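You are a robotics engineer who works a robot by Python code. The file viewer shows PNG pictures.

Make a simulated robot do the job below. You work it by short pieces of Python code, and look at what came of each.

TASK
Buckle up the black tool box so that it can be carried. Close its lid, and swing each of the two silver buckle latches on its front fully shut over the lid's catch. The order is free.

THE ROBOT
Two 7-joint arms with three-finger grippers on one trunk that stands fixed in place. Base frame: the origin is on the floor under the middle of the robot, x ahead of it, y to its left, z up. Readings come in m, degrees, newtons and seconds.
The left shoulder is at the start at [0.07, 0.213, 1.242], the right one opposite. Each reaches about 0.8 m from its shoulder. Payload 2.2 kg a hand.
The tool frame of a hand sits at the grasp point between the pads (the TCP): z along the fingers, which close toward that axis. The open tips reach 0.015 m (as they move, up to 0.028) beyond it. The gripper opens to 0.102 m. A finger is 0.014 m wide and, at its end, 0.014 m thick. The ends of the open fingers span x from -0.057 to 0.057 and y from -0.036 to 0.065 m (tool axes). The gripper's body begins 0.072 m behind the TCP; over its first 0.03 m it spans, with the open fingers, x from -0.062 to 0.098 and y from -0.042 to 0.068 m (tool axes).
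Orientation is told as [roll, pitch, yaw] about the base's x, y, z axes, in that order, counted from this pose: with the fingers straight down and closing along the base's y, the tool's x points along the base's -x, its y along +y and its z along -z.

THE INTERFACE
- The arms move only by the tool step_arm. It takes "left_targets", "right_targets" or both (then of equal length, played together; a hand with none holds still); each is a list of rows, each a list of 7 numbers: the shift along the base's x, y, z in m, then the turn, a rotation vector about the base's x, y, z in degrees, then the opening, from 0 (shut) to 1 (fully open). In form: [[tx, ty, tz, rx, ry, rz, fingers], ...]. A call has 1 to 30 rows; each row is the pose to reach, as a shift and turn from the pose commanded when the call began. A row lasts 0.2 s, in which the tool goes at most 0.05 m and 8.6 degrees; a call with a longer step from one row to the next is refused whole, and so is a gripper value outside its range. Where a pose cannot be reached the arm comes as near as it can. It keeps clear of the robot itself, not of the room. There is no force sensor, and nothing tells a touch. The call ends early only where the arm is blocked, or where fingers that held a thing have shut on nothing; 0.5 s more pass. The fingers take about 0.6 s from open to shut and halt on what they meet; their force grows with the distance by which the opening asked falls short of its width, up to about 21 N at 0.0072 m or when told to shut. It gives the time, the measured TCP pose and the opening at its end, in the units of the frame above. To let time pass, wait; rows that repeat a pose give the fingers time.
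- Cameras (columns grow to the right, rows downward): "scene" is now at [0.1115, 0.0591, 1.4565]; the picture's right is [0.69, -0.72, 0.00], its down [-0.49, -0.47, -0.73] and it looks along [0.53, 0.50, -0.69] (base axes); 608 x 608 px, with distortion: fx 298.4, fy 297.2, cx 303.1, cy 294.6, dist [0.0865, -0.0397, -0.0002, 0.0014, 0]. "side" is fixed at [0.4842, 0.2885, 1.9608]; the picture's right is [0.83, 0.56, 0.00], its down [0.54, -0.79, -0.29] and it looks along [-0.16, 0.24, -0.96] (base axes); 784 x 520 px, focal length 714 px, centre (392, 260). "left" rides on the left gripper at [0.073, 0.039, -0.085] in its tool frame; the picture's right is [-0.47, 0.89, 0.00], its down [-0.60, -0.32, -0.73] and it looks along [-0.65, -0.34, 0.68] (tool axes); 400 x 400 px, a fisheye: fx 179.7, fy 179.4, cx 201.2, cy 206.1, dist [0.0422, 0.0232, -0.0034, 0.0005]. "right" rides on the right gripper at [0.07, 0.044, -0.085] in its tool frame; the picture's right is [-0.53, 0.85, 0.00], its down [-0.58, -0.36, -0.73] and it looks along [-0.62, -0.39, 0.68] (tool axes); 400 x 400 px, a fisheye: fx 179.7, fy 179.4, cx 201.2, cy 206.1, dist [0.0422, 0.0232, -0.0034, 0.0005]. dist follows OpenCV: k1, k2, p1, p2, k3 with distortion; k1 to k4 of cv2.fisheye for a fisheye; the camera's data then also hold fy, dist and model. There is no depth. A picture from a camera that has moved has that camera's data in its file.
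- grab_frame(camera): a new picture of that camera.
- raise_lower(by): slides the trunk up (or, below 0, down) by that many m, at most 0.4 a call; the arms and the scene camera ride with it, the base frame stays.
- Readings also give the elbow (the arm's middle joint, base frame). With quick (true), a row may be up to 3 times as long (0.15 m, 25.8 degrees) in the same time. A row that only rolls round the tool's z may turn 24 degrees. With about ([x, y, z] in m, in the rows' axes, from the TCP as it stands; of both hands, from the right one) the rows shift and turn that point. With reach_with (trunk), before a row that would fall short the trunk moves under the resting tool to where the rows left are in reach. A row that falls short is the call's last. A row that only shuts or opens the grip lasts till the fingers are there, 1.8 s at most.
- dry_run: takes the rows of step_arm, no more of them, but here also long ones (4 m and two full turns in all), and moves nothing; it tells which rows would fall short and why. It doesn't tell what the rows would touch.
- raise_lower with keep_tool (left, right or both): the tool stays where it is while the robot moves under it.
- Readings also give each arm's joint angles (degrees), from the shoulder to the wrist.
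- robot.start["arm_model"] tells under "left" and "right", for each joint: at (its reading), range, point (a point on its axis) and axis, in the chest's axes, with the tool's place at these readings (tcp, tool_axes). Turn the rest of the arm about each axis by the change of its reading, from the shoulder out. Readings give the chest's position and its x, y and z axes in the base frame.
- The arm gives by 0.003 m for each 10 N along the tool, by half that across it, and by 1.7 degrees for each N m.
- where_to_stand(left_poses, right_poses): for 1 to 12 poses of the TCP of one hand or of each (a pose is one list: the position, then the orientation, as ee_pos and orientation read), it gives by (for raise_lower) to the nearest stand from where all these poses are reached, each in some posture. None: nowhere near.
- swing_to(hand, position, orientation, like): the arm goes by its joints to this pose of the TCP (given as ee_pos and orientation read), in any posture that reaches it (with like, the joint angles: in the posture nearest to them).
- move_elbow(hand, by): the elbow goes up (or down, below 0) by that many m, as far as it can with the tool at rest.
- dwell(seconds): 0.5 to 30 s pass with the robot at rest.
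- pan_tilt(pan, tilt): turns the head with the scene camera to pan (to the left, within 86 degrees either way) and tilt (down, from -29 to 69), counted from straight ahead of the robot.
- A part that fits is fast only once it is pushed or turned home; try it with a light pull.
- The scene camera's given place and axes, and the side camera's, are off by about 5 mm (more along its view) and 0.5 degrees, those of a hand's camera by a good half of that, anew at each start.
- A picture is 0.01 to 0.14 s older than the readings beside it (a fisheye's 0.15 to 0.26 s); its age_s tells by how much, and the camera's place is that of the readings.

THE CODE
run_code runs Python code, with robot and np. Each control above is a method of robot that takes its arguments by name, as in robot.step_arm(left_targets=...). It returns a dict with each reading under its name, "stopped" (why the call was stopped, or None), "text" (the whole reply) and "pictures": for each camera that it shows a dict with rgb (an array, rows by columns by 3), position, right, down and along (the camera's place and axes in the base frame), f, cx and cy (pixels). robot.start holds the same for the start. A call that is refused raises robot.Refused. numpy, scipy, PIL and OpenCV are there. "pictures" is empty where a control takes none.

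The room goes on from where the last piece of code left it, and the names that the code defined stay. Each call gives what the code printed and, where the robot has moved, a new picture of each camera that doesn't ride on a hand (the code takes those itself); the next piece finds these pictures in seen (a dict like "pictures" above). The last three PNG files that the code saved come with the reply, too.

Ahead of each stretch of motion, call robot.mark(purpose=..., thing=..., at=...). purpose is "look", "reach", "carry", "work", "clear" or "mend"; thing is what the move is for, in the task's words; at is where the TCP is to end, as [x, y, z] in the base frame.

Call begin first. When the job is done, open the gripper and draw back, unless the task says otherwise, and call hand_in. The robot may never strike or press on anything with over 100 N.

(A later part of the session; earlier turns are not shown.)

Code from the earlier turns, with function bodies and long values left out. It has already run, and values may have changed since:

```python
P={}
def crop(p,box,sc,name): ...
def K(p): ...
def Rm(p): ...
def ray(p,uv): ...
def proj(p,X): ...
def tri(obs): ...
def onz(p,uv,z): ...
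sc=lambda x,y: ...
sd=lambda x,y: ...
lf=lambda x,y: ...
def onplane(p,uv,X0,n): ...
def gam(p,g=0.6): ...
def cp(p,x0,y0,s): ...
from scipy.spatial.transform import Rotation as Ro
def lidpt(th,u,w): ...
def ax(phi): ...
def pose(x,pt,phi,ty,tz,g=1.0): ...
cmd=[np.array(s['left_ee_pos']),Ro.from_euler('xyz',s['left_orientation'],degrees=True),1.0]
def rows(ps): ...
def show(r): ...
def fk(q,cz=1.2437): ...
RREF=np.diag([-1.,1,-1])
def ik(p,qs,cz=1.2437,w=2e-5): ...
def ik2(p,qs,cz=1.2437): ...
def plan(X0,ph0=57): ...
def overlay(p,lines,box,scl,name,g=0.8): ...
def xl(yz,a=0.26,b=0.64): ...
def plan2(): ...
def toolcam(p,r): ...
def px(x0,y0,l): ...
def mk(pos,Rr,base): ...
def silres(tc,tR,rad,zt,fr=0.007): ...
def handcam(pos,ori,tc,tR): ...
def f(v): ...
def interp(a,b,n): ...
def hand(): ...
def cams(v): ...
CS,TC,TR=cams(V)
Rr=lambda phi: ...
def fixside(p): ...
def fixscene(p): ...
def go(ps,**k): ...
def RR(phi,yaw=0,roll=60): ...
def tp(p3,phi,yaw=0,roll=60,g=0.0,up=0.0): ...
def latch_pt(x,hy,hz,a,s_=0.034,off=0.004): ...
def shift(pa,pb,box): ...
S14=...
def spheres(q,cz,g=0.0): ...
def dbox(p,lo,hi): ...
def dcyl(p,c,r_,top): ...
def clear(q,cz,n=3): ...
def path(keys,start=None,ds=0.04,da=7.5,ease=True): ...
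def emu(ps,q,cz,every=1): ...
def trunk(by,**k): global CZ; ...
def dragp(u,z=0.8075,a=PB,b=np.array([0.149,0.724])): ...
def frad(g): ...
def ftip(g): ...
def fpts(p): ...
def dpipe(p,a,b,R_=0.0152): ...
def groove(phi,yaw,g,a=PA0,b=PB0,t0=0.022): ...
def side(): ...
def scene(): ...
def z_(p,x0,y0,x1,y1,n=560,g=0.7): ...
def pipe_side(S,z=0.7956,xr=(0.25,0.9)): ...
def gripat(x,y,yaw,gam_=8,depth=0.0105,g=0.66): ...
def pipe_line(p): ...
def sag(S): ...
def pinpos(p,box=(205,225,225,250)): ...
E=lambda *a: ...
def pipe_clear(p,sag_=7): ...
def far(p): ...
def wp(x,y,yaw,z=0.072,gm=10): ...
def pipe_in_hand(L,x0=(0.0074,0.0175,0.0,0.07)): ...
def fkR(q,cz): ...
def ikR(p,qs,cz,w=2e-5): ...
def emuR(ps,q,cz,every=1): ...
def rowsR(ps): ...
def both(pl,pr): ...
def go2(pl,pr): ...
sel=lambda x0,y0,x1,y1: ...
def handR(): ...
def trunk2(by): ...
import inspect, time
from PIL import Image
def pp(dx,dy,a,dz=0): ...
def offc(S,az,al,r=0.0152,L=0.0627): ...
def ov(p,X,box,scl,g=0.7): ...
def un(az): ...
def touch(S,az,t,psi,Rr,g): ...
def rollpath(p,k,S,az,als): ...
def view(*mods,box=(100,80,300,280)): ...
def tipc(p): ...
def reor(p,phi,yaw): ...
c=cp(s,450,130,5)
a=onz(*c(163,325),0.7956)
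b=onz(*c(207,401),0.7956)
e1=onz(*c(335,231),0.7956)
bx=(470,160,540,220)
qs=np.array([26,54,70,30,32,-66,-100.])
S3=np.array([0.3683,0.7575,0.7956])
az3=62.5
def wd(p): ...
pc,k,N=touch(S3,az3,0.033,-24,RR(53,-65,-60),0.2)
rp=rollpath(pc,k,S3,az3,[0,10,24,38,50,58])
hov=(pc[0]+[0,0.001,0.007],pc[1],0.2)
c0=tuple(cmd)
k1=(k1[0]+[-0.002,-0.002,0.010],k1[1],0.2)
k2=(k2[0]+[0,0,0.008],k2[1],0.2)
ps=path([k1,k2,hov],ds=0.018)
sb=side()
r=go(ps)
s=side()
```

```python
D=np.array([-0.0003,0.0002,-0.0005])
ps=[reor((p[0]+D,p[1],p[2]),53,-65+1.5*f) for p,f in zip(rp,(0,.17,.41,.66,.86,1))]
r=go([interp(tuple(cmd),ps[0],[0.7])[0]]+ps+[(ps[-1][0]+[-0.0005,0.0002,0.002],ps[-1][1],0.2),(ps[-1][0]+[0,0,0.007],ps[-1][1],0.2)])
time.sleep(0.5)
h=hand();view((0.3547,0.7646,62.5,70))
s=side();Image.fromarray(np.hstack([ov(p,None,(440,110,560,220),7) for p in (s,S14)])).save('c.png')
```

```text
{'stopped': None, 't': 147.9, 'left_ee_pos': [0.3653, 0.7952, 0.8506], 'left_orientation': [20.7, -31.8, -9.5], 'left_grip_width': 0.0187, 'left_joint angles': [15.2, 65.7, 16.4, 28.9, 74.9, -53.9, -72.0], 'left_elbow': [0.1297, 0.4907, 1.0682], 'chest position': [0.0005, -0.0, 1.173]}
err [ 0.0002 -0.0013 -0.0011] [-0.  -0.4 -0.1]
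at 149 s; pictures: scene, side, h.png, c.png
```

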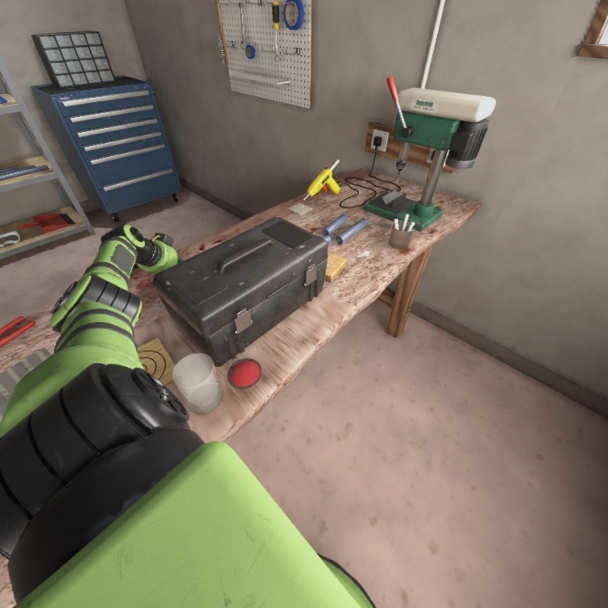

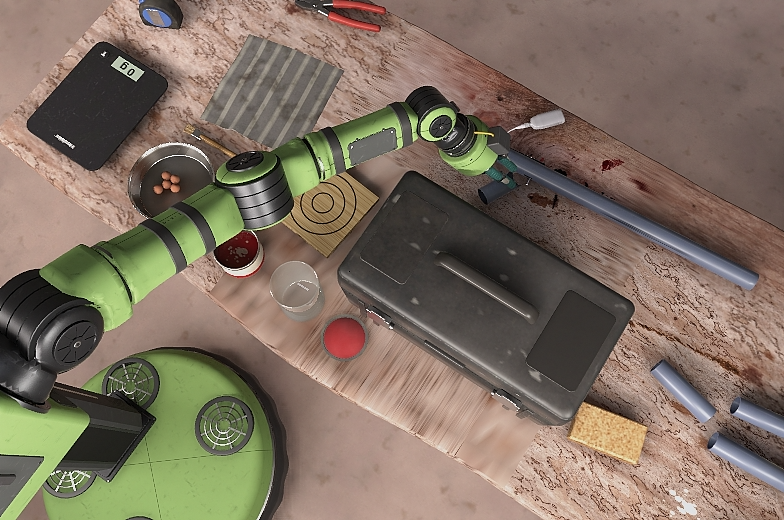

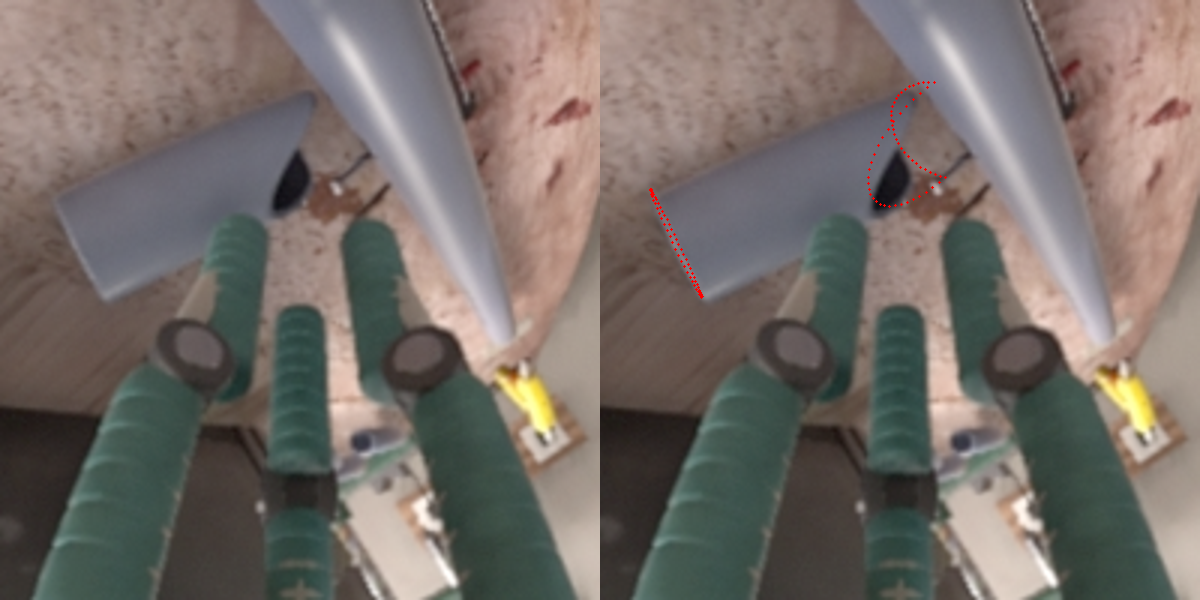

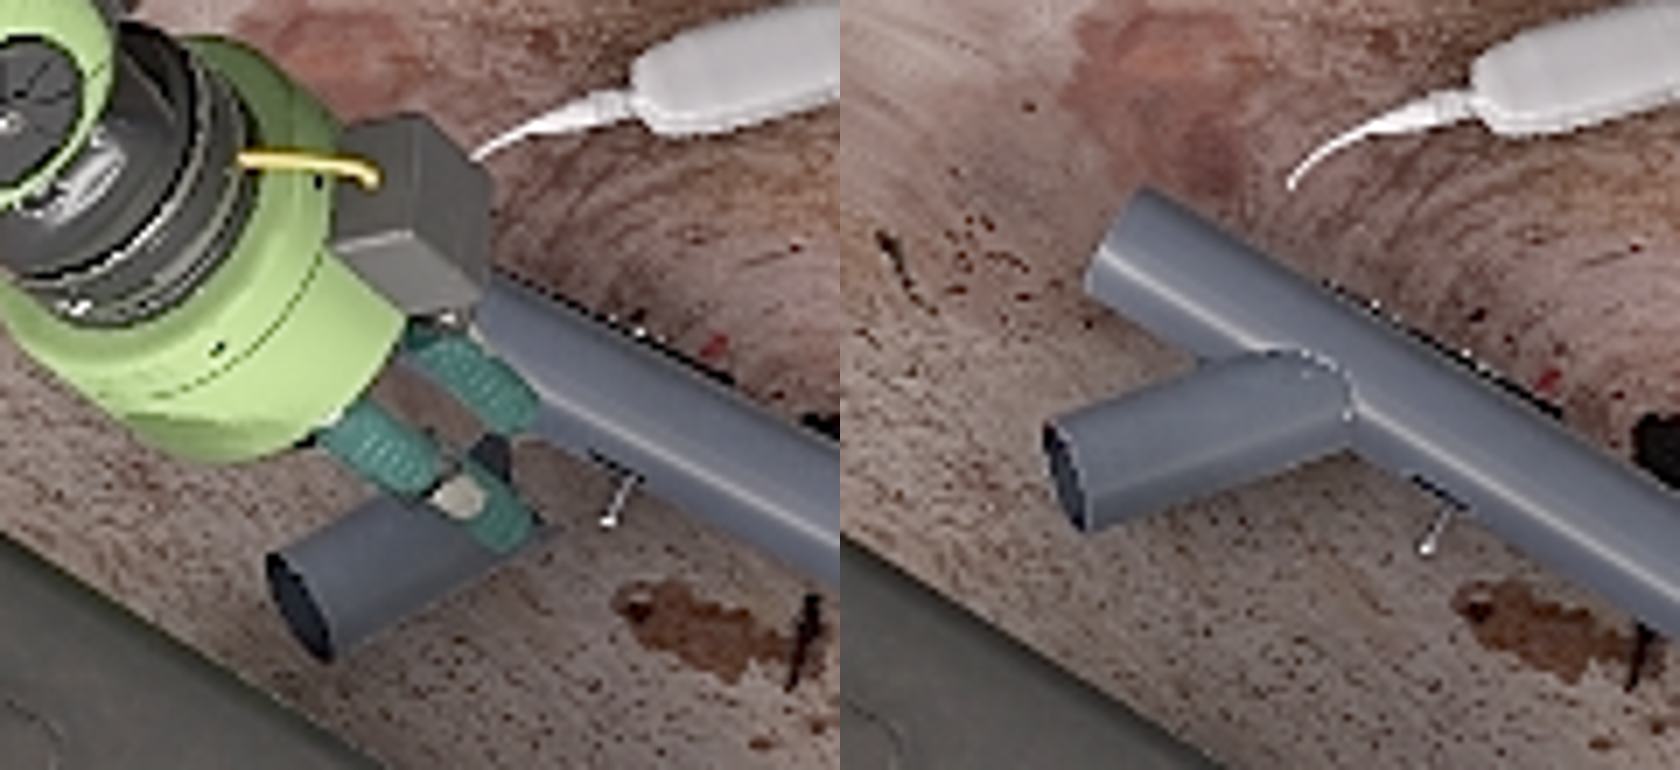

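```python
c=cp(s,440,110,7);S4=(onz(*c(268,555),0.7956)+onz(*c(330,662),0.7956))/2;print(S4,pipe_side(s,xr=(0.42,0.9)))
view((S4[0],S4[1],62.5,78),(S4[0],S4[1],62.5,86))
az4=62.5
for phi,yaw in ((53,-63.5),(53,-64.5),(53,-62.5)):
    pc,k,N=touch(S4,az4,0.033,-44,RR(phi,yaw,-60),0.2)
    q,e=ik(pc,np.array(r['left_joint angles']),CZ);print(phi,yaw,wd(pc).round(4),wd((pc[0]+un(az3)[1]*0.04,pc[1],0)).round(4),q.round(),clear(q,CZ))
pc,k,N=touch(S4,az4,0.033,-44,RR(53,-63.5,-60),0.2)
rp=rollpath(pc,k,S4,az4,[0,8,20,34,48,62,74,82])
```

```text
[0.35672527 0.76235993 0.7956    ] (array([0.06207417, 0.82758717]), array([0.42096327, 0.81565166]))
53 -63.5 0.5753 0.5808 [ 19.  64.  13.  29.  72. -52. -69.] [(0.011, 'wrist', 'box'), (0.013, 'body', 'box'), (0.014, 'neck', 'box')]
53 -64.5 0.5767 0.5824 [ 21.  64.  13.  28.  72. -53. -72.] [(0.012, 'wrist', 'box'), (0.014, 'body', 'box'), (0.015, 'neck', 'box')]
53 -62.5 0.5739 0.5793 [ 17.  64.  13.  31.  72. -52. -67.] [(0.01, 'wrist', 'box'), (0.012, 'body', 'box'), (0.012, 'neck', 'box')]
0 [0.3567 0.7624 0.7956] [[0.0129, 0.0581, -24.0816], [0.0, 0.033, -44.0], [0.028, 0.0418, -51.4109]]
8 [0.3548 0.7633 0.7956] [[0.0136, 0.0573, -21.637], [0.0, 0.033, -37.3216], [0.0277, 0.0418, -48.8055]]
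20 [0.352  0.7648 0.7956] [[0.0144, 0.0573, -16.1431], [0.0, 0.033, -27.3369], [0.0269, 0.0408, -45.6276]]
34 [0.3487 0.7665 0.7956] [[0.015, 0.0573, -9.7712], [0.0001, 0.0321, -17.7854], [0.0256, 0.0408, -41.1542]]
48 [0.3454 0.7682 0.7956] [[0.0154, 0.0565, -4.8427], [0.0001, 0.0321, -6.1399], [0.0239, 0.0408, -36.7317]]
62 [0.3421 0.77   0.7956] [[0.0154, 0.0565, 1.4838], [0.0001, 0.0314, 2.914], [0.022, 0.0408, -32.3511]]
74 [0.3393 0.7714 0.7956] [[0.0153, 0.0565, 6.91], [0.0001, 0.0309, 9.8737], [0.0201, 0.0408, -28.6142]]
82 [0.3374 0.7724 0.7956] [[0.0151, 0.056, 8.8909], [0.0001, 0.0309, 16.5035], [0.0187, 0.0408, -26.1444]]
at 149 s; pictures: h.png
```

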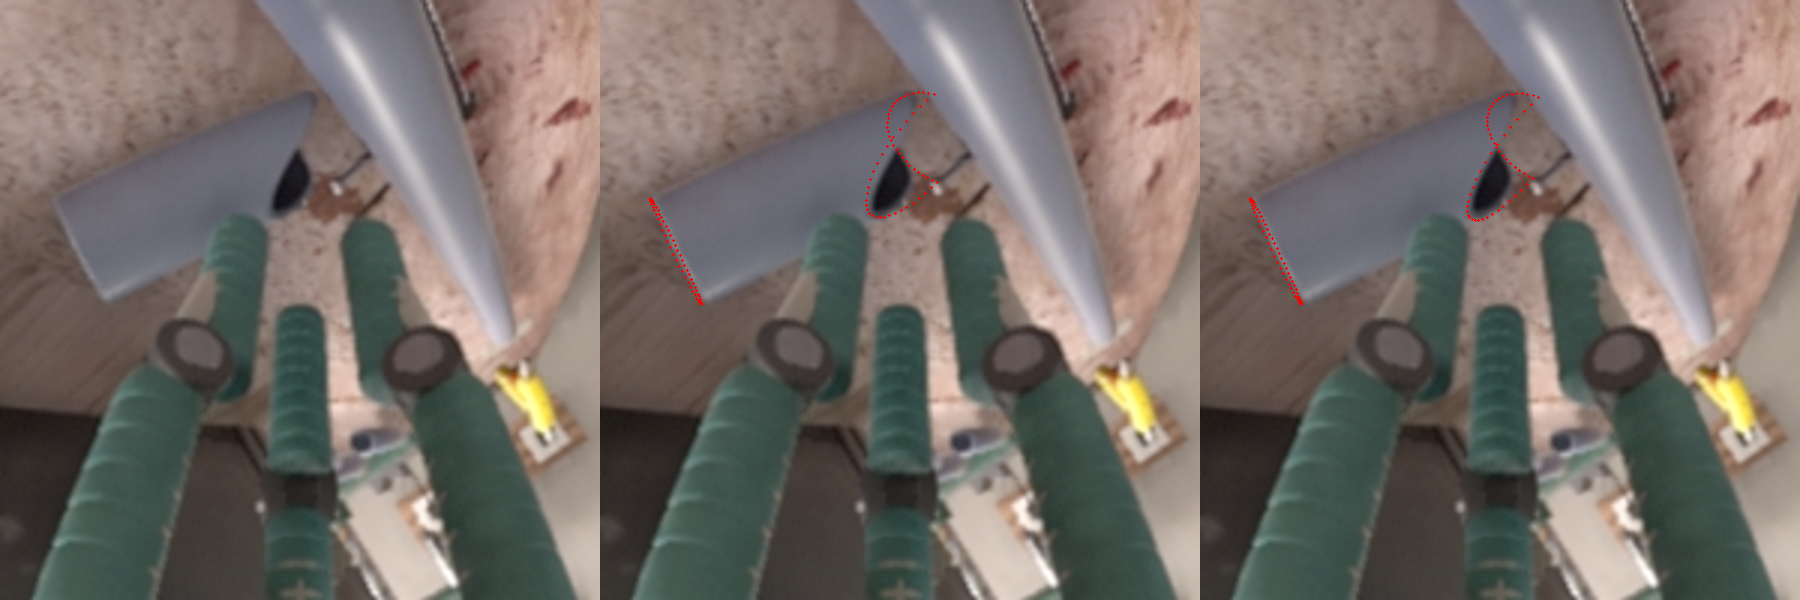

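```python
u,n=un(az4)
D=np.array([-0.0003,0.0005,-0.0004])
sl=(0,0,0,0,0,0.0015,0.004,0.006)
ps=[]
for p,a in zip(rp,sl):
    p=(p[0]+D+u*a,p[1],0.2);y=-63.5
    while wd(reor(p,53,y))>0.5765: y+=0.1
    ps.append(reor(p,53,y));print(round(y,1),end=' ')
c0=tuple(cmd)
pre=[(c0[0]*0.55+ps[0][0]*0.45+[0,0,0.0045],c0[1],0.2),(ps[0][0]+[0.001,-0.0005,0.007],c0[1],0.2),(ps[0][0]+[0.001,-0.0005,0.002],c0[1],0.2)]
print([dpipe(p,S4,S4+u)[:,0].min().round(4) for p in pre])
q=np.array(r['left_joint angles']);mc=1
for p in pre+ps:
    q,e=ik(p,q,CZ);mc=min(mc,clear(q,CZ,1)[0][0]);assert e<5e-4
print(mc,q.round())
if mc>=0.009:
    r=go(pre+ps)
h=hand();view((0.3402,0.7777,62.5,3),(0.342,0.7767,62.5,13))
s=side();Image.fromarray(np.hstack([ov(p,None,(440,110,560,220),7) for p in (s,S14)])).save('c.png');print(pipe_side(s,xr=(0.42,0.9)),shift(sb,s,(430,245,545,325)))
```

```text
-63.5 -63.5 -63.5 -63.5 -62.9 -61.2 -58.8 -56.8 [np.float64(0.005), np.float64(0.0055), np.float64(0.0016)]
0.011 [ 14.  66.  16.  28.  73. -51. -65.]
{'stopped': None, 't': 151.8, 'left_ee_pos': [0.3493, 0.8085, 0.8482], 'left_orientation': [20.9, -31.7, -2.8], 'left_grip_width': 0.0181, 'left_joint angles': [11.3, 65.9, 17.7, 30.1, 73.0, -50.7, -64.1], 'left_elbow': [0.1192, 0.4901, 1.0627], 'chest position': [-0.0, -0.0016, 1.1722]}
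err [-0.0013 -0.0016  0.0033] [ 0.2 -0.3 -0. ]
(array([0.05033354, 0.8370143 ]), array([0.42086862, 0.81549319])) (array([0., 0., 0.]), np.float32(0.9996982))
at 152 s; pictures: scene, side, h.png, c.png
```

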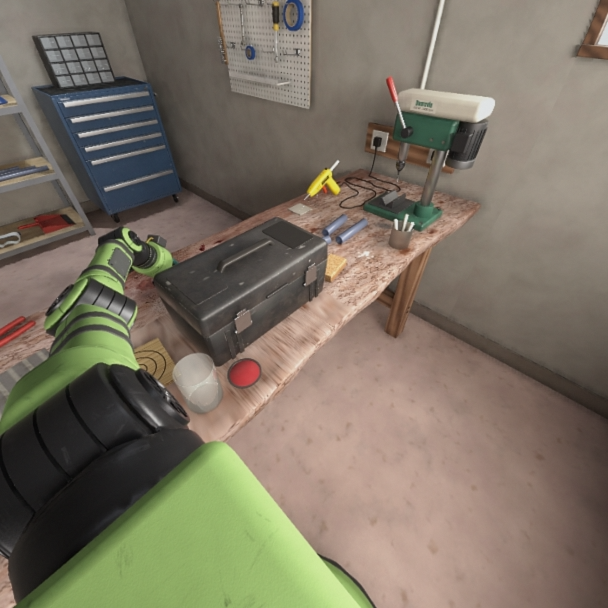

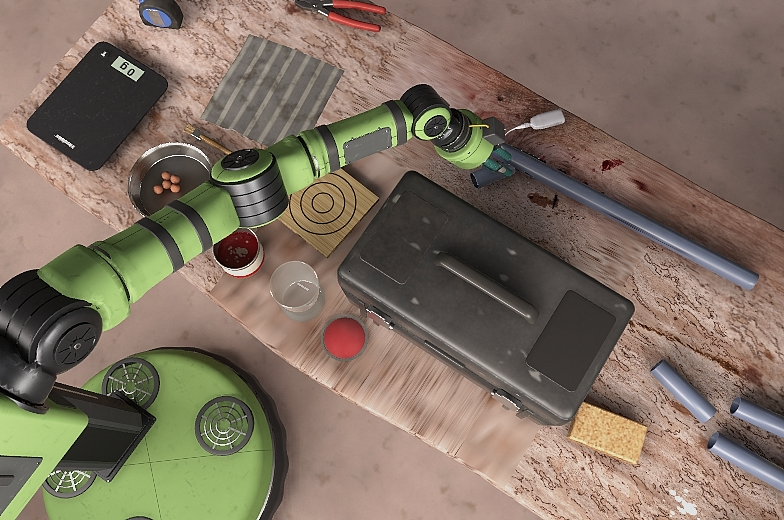

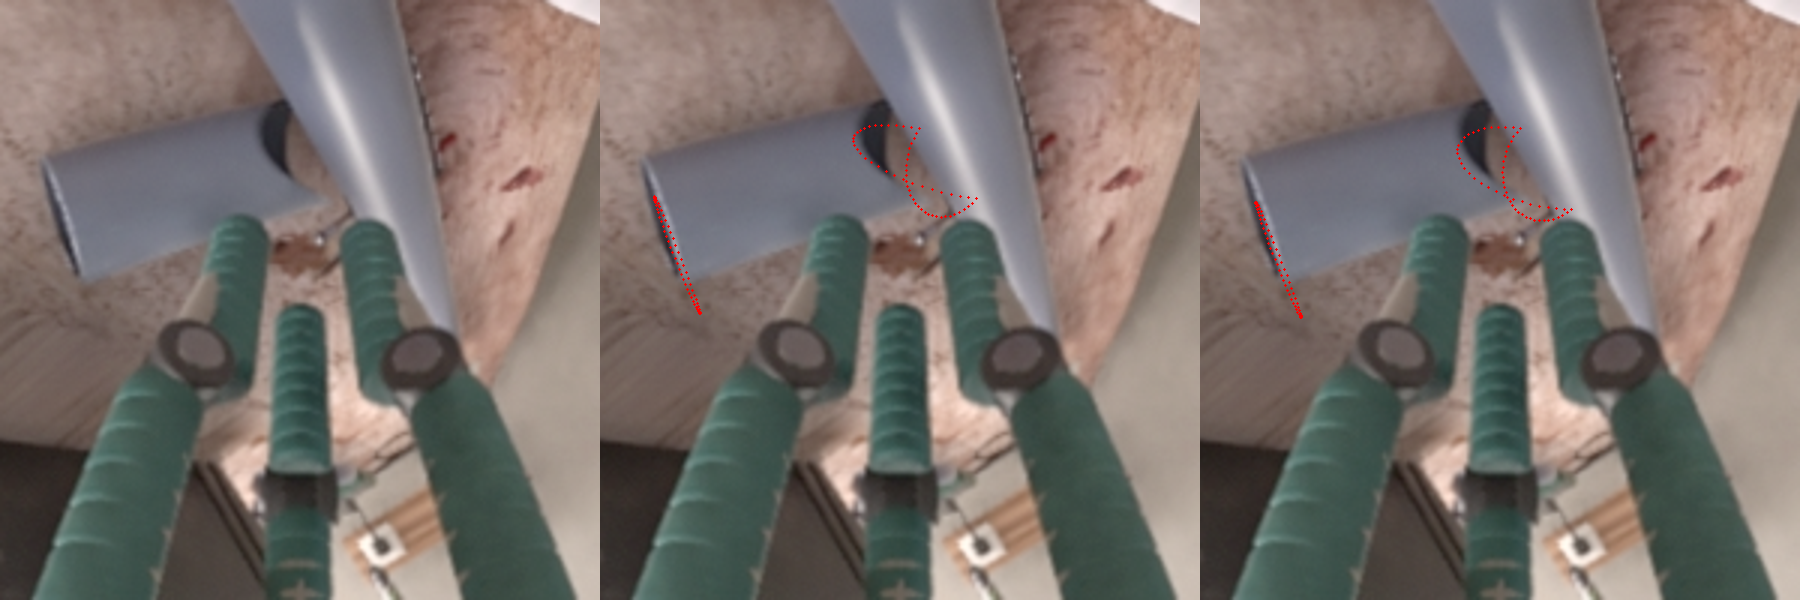

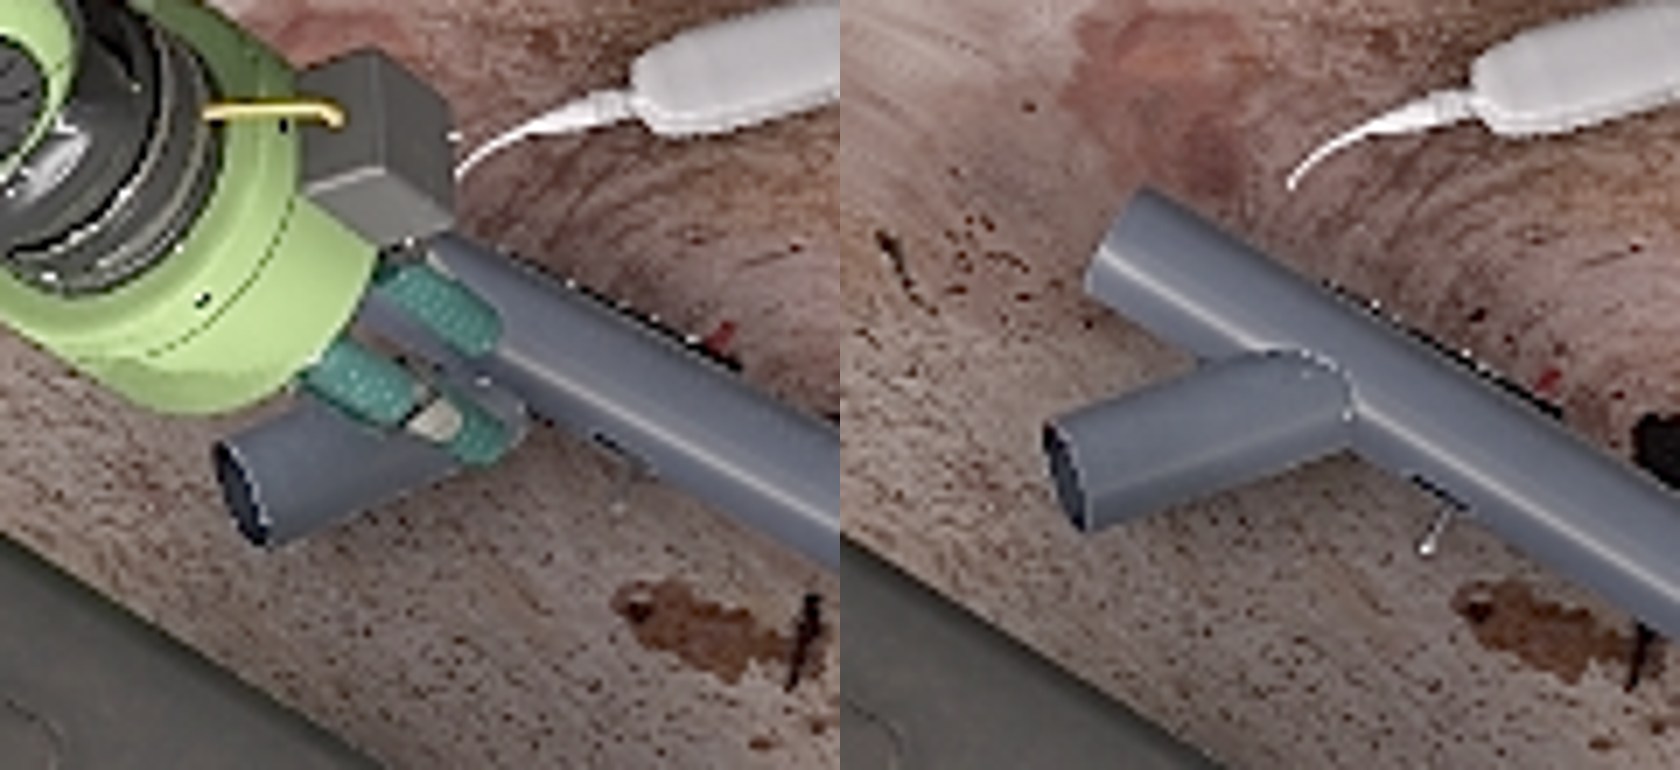

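```python
c=cp(s,440,110,7);S5=(onz(*c(217,447),0.7956)+onz(*c(267,548),0.7956))/2;print(S5)
ch=cp(h,100,80,3)
print(tri([c(242,497),ch(64,220)]))
def view2(mods,box=(100,90,230,200),sc=4):
    top=np.hstack([ov(h,None,box,sc)]+[ov(h,offc(np.array(m[:3]),m[3],m[4]),box,sc) for m in mods])
    b2=(462,148,527,198)
    bot=np.hstack([ov(s,None,b2,8)]+[ov(s,offc(np.array(m[:3]),m[3],m[4]),b2,8) for m in mods])
    Image.fromarray(np.vstack([top,bot])).save('h.png')
hh=h;h=mk(*handcam(np.array(r['left_ee_pos']),r['left_orientation'],TC,TR),hh['raw'])
ch=cp(h,100,80,3);print(tri([c(242,497),ch(64,220)]))
X=tri([c(242,497),ch(64,220)])[0]
view2([(*X,56,5),(*X,56,15)])
```

```text
[0.32947829 0.77999468 0.7956    ]
(array([0.3298, 0.7819, 0.7936]), [0.0011, 0.0011])
(array([0.3299, 0.7805, 0.796 ]), [0.0006, 0.0006])
at 152 s; pictures: h.png
```

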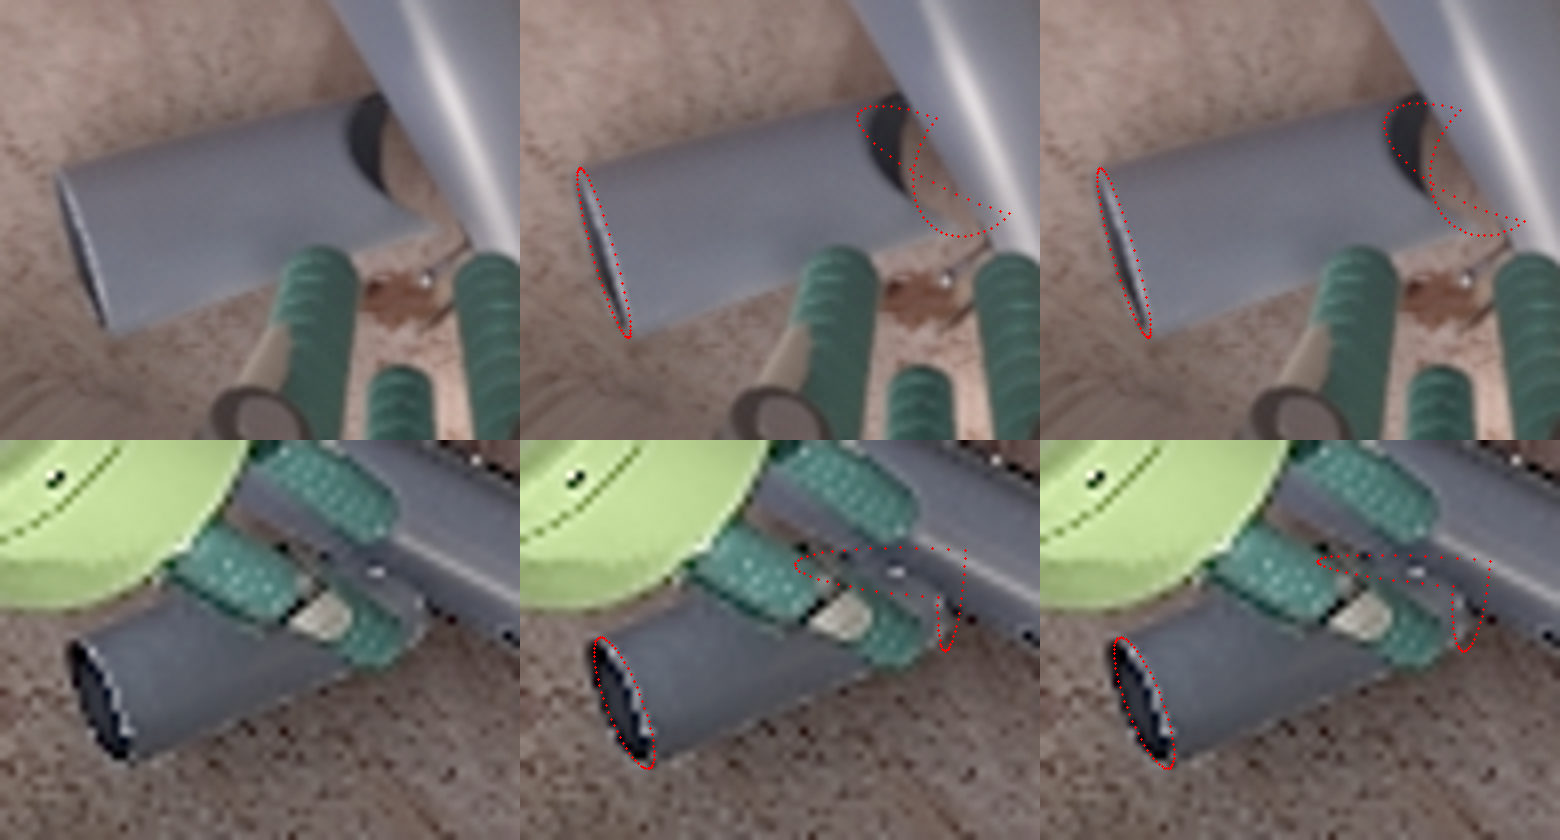

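```python
S5=np.array([0.3296,0.7802,0.7956]);u,n=un(56)
pm=(np.array(r['left_ee_pos']),E(*r['left_orientation']),0.19)
print(dpipe(pm,S5,S5+u).round(4),dpipe(pm,(0.3,0.8521,0.7956),(0.8,0.8773,0.7956)).round(4),tipc(pm))
q=np.array(r['left_joint angles']);print(clear(q,CZ,5))
c0=tuple(cmd)
for phi in (53,50,47,44):
    p=(c0[0]+n*0.006+u*0.007,c0[1],0.2);y=-70
    while wd(reor(p,phi,y))>0.577: y+=0.1
    q1,e=ik(reor(p,phi,y),q,CZ);print(phi,round(y,1),q1.round(),clear(q1,CZ))
crop(scene(),(60,190,260,340),5,'c.png')
```

```text
[[  0.0179   0.0565   7.0932]
 [  0.0025   0.0331  -0.1262]
 [  0.0226   0.0469 -27.8921]] [[  0.0241   0.055  -30.5754]
 [  0.0295   0.0467 -60.8371]
 [  0.0401   0.0702 -49.8464]] [0.34816119 0.80763663 0.8132874 ]
[(0.023, 'wrist', 'box'), (0.028, 'fore', 'box'), (0.029, 'body', 'box'), (0.029, 'neck', 'box'), (0.081, 'box2', 'box')]
53 -50.7 [ 16.  66.  14.  27.  68. -48. -57.] [(0.021, 'wrist', 'box'), (0.024, 'fore', 'box'), (0.03, 'neck', 'box')]
50 -55.6 [ 13.  65.  19.  27.  74. -48. -67.] [(0.019, 'wrist', 'box'), (0.024, 'fore', 'box'), (0.031, 'neck', 'box')]
47 -58.9 [ 10.  64.  24.  27.  78. -47. -75.] [(0.019, 'wrist', 'box'), (0.025, 'fore', 'box'), (0.031, 'neck', 'box')]
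44 -61.2 [  8.  63.  29.  27.  81. -47. -82.] [(0.021, 'wrist', 'box'), (0.028, 'fore', 'box'), (0.031, 'neck', 'box')]
at 152 s; pictures: c.png
```

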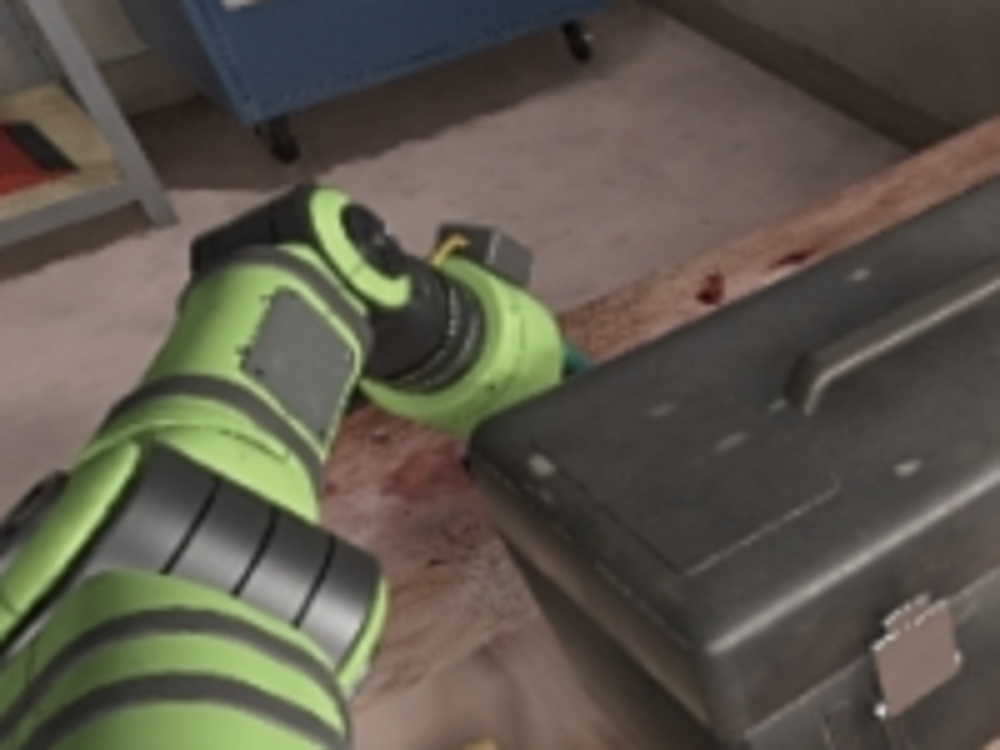

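```python
ps=[]
for f in (0.35,0.7,1.0):
    p=(c0[0]+(n*0.0055+u*0.004+[0,0,0.0006])*f,c0[1],0.2)
    ps.append(reor(p,53-2.5*f,-56.8));print(wd(ps[-1]).round(4))
r=go(ps)
def handm():
    return mk(*handcam(np.array(r['left_ee_pos']),r['left_orientation'],TC,TR),robot.grab_frame(camera='left')['pictures']['left'])
h=handm();s=side();X=S5+n*0.003+u*0.004
view2([(*X,56,0),(*X,56,10)]);print(pipe_side(s,xr=(0.42,0.9)))
pm=(np.array(r['left_ee_pos']),E(*r['left_orientation']),0.19);print(dpipe(pm,X,X+u).round(4))
```

```text
0.5764
0.5764
0.5765
{'stopped': None, 't': 152.8, 'left_ee_pos': [0.3447, 0.8143, 0.8478], 'left_orientation': [22.5, -33.7, -3.6], 'left_grip_width': 0.0187, 'left_joint angles': [9.5, 65.4, 20.6, 29.6, 75.0, -48.8, -67.2], 'left_elbow': [0.1169, 0.4889, 1.0623], 'chest position': [0.0001, -0.0015, 1.1722]}
err [-0.0024 -0.0014  0.0022] [ 0.1 -0.3  0.1]
(array([0.05015893, 0.83709212]), array([0.42086992, 0.81516665]))
[[  0.0189   0.0554  12.8373]
 [  0.0023   0.0323   6.7038]
 [  0.0213   0.0458 -22.7685]]
at 153 s; pictures: scene, side, h.png
```

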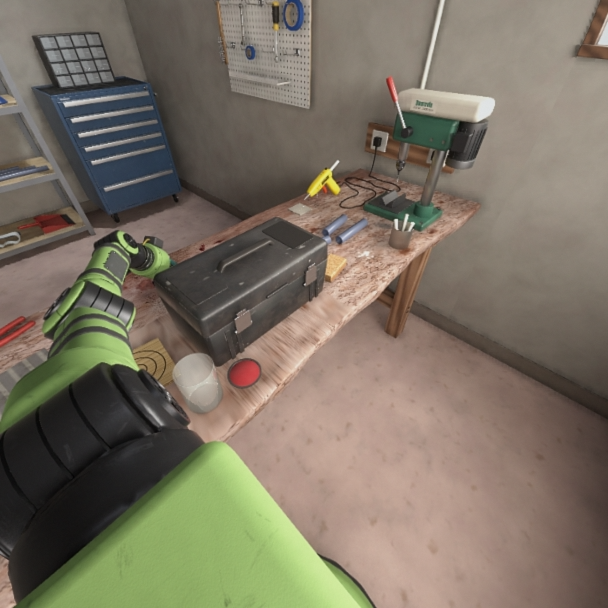

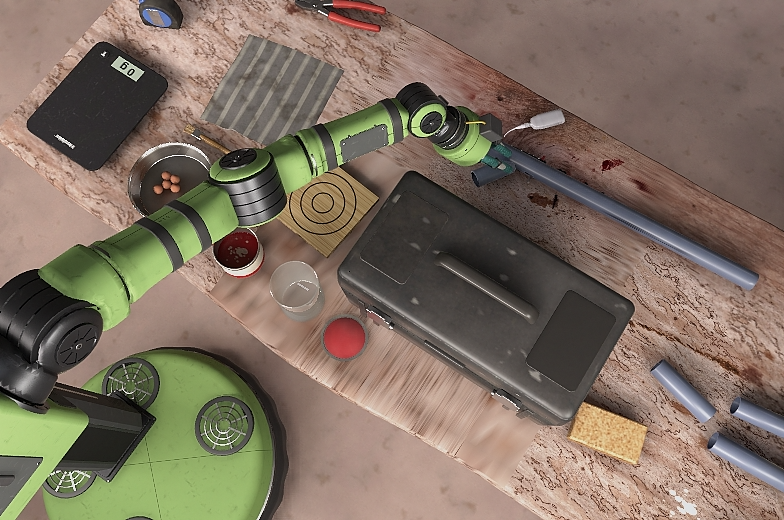

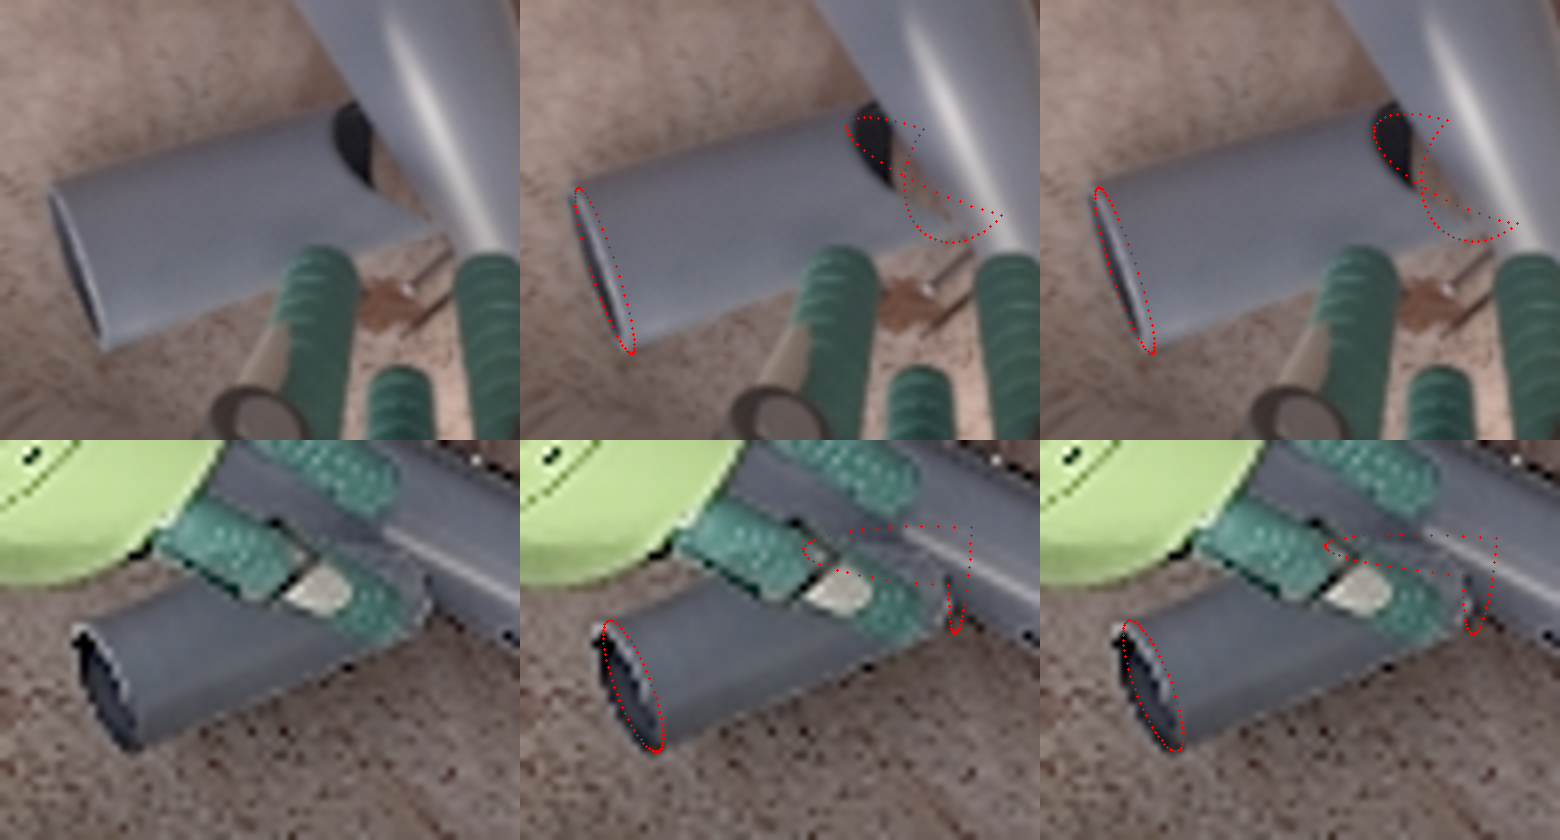

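```python
c0=tuple(cmd);ps=[]
for a,dz,phi in ((0.0017,0.0002,49.9),(0.0034,0.0004,49.3),(0.003,0.0015,49.3),(0.0022,0.003,49.3),(0.002,0.005,49.3),(0.002,0.010,49.3)):
    ps.append(reor((c0[0]+u*a+[0,0,dz],c0[1],0.2),phi,-56.6));print(wd(ps[-1]).round(4))
r=go(ps);time.sleep(1.0)
h=handm();s=side();X2=X+u*0.002
view2([(*X2,56,0),(*X2,56,15)]);print(pipe_side(s,xr=(0.42,0.9)))
```

```text
0.5766
0.577
0.5763
0.5752
0.5744
0.573
{'stopped': None, 't': 154.6, 'left_ee_pos': [0.3478, 0.8176, 0.855], 'left_orientation': [23.5, -34.5, -4.3], 'left_grip_width': 0.0186, 'left_joint angles': [6.2, 65.6, 22.7, 32.6, 75.4, -48.3, -65.5], 'left_elbow': [0.1088, 0.49, 1.0614], 'chest position': [0.0002, -0.0002, 1.174]}
err [ 0.0002  0.0006 -0.0006] [ 0.2 -0.1 -0.3]
(array([0.05005409, 0.83721832]), array([0.4208688 , 0.81517068]))
at 155 s; pictures: scene, side, h.png
```

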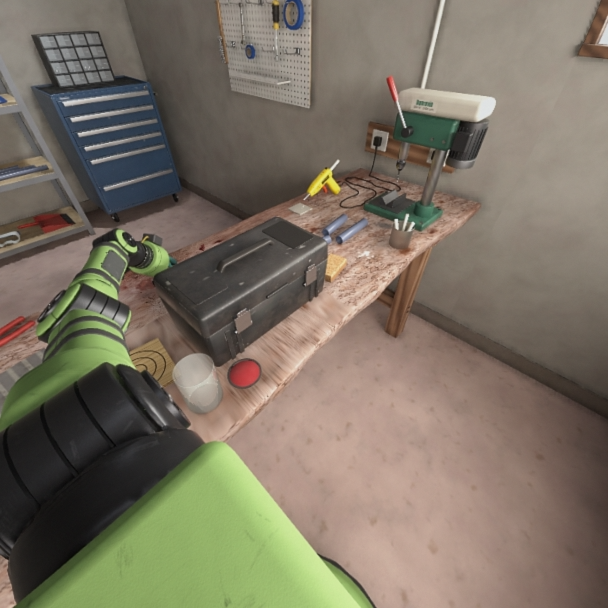

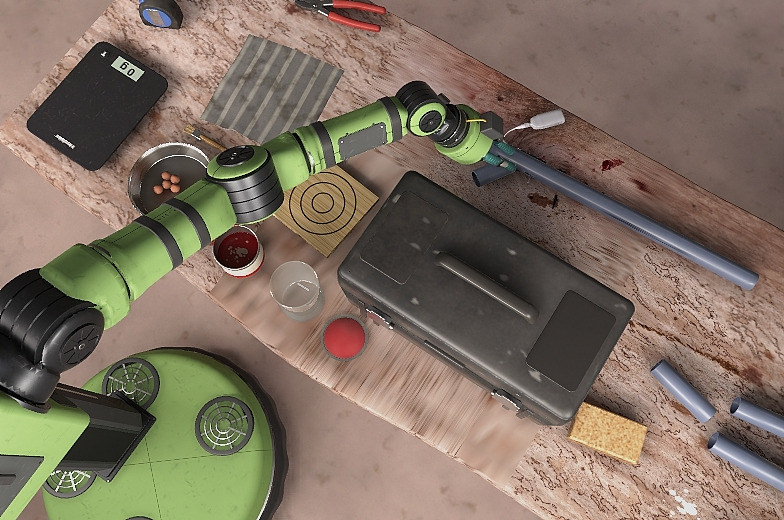

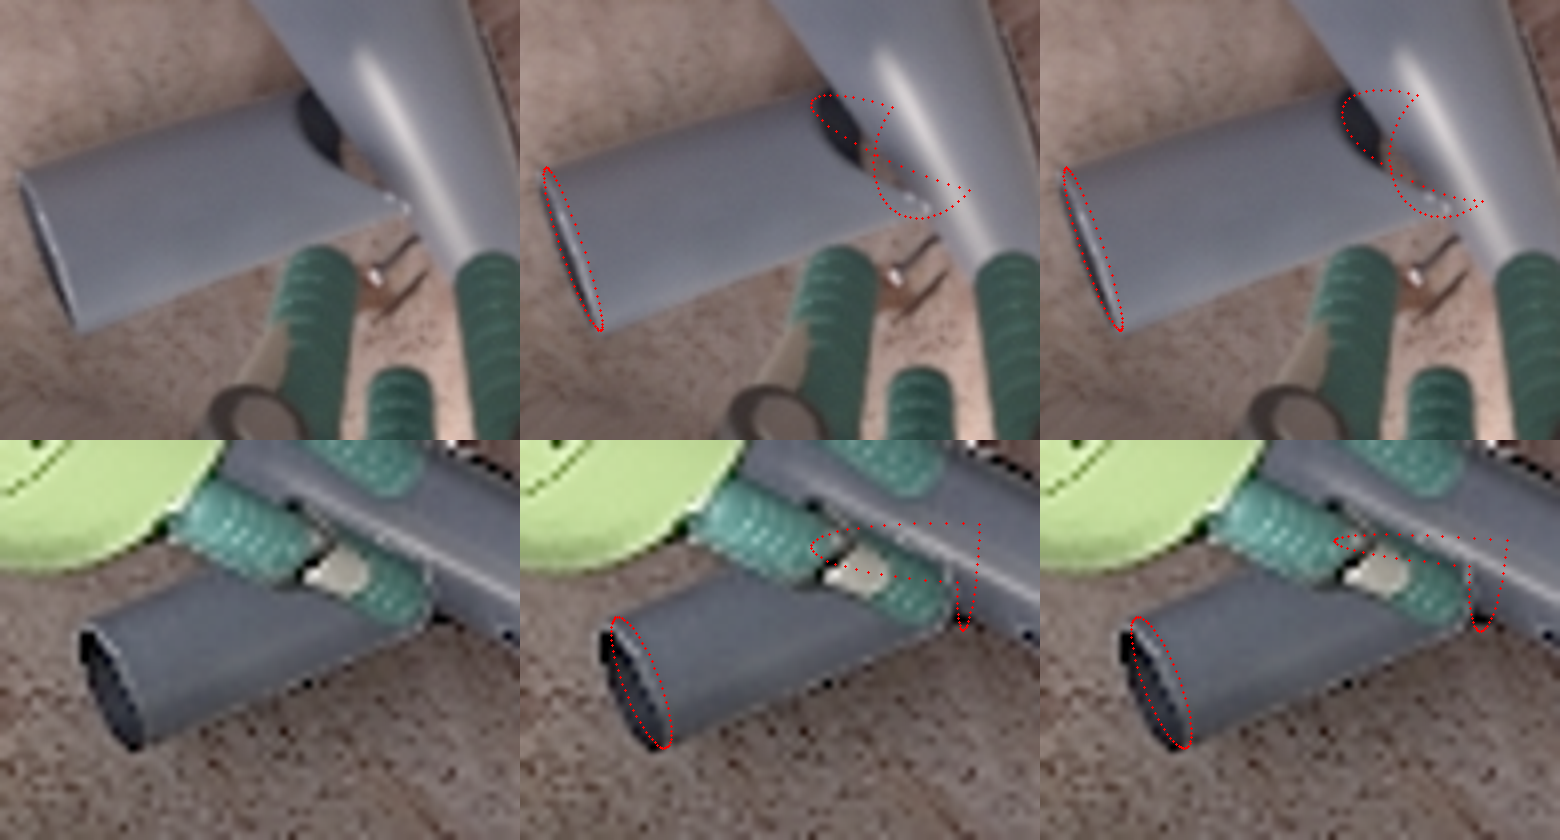

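```python
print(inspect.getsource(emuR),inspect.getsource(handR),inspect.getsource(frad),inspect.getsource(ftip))
print({k:robot.start[k] for k in robot.start if 'ee_pos' in k or 'orientation' in k or 'joint angles' in k})
hr=handR();Image.fromarray(gam(hr,0.8)).resize((800,800),Image.BICUBIC).save('h.png')
Image.fromarray(np.hstack([ov(P['side'],None,(480,380,720,520),4),ov(P['scene'],None,(290,220,430,332),5)])).save('c.png')
qL=np.array(r['left_joint angles'])
Bh=np.array([[0,0,-1.],[-1,0,0],[0,1,0]]).T   # columns bx,by,bz at hand-over
print(np.linalg.det(Bh))
Rhp=Ro.from_matrix(Bh.T)   # hand-over -> placed
for ro in (-150,-90,-30,30,90,150):
    ph=(np.array([0.53,-0.02,1.10]),RR(20,-180,ro),0.7)
    pp_=(np.array([0.68,0.42,0.842]),Rhp*ph[1],0.4)
    ks=[(np.array([0.35,0.78,1.02]),RR(45,-65,-60),0.2),(np.array([0.50,0.5,1.12]),RR(33,-120,(ro-60)/2),0.5),ph]
    q=qL.copy();me=0
    for p in path(ks,ds=0.06,da=12):q,e=ik(p,q,CZ);me=max(me,e)
    q1=q.copy();me2=0
    for p in interp(ph,pp_,10):q,e=ik(p,q,1.09);me2=max(me2,e)
    print(ro,q1.round(),round(me,4),q.round(),round(me2,4),clear(q,1.09),pp_[1].as_euler('xyz',degrees=True).round())
```

```text
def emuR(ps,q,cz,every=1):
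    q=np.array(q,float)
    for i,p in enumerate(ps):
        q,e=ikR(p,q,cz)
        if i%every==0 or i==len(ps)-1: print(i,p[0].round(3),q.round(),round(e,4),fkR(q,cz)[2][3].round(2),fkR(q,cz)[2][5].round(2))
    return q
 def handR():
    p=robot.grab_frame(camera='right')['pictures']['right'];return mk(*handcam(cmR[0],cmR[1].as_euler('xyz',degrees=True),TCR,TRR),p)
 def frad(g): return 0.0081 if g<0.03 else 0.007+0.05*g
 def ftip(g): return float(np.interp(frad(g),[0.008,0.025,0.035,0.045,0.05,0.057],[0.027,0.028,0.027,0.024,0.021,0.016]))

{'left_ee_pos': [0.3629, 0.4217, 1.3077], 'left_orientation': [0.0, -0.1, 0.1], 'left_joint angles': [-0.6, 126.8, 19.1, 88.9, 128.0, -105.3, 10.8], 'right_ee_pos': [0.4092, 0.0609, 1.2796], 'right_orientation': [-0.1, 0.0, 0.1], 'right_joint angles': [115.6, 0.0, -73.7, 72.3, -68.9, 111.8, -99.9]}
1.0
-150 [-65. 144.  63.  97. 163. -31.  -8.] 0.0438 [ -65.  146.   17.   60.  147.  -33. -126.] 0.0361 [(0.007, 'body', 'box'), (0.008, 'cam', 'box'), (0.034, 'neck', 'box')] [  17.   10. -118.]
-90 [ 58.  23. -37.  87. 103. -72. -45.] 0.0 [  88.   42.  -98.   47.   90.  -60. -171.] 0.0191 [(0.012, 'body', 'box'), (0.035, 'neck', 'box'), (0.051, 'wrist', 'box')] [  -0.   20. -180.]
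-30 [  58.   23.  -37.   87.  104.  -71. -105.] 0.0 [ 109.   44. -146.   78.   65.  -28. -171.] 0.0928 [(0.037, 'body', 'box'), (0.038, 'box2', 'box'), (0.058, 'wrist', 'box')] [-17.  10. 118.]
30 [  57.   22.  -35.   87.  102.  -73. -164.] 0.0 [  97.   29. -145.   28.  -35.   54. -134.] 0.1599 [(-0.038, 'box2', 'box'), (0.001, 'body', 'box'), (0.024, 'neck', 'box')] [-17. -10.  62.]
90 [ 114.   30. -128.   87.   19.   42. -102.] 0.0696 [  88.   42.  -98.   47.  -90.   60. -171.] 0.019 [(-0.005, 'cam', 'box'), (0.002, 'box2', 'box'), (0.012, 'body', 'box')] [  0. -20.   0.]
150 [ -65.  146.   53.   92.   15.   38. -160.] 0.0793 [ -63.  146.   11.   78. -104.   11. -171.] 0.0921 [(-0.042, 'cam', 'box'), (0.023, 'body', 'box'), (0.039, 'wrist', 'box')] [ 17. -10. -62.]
at 155 s; pictures: h.png, c.png
```

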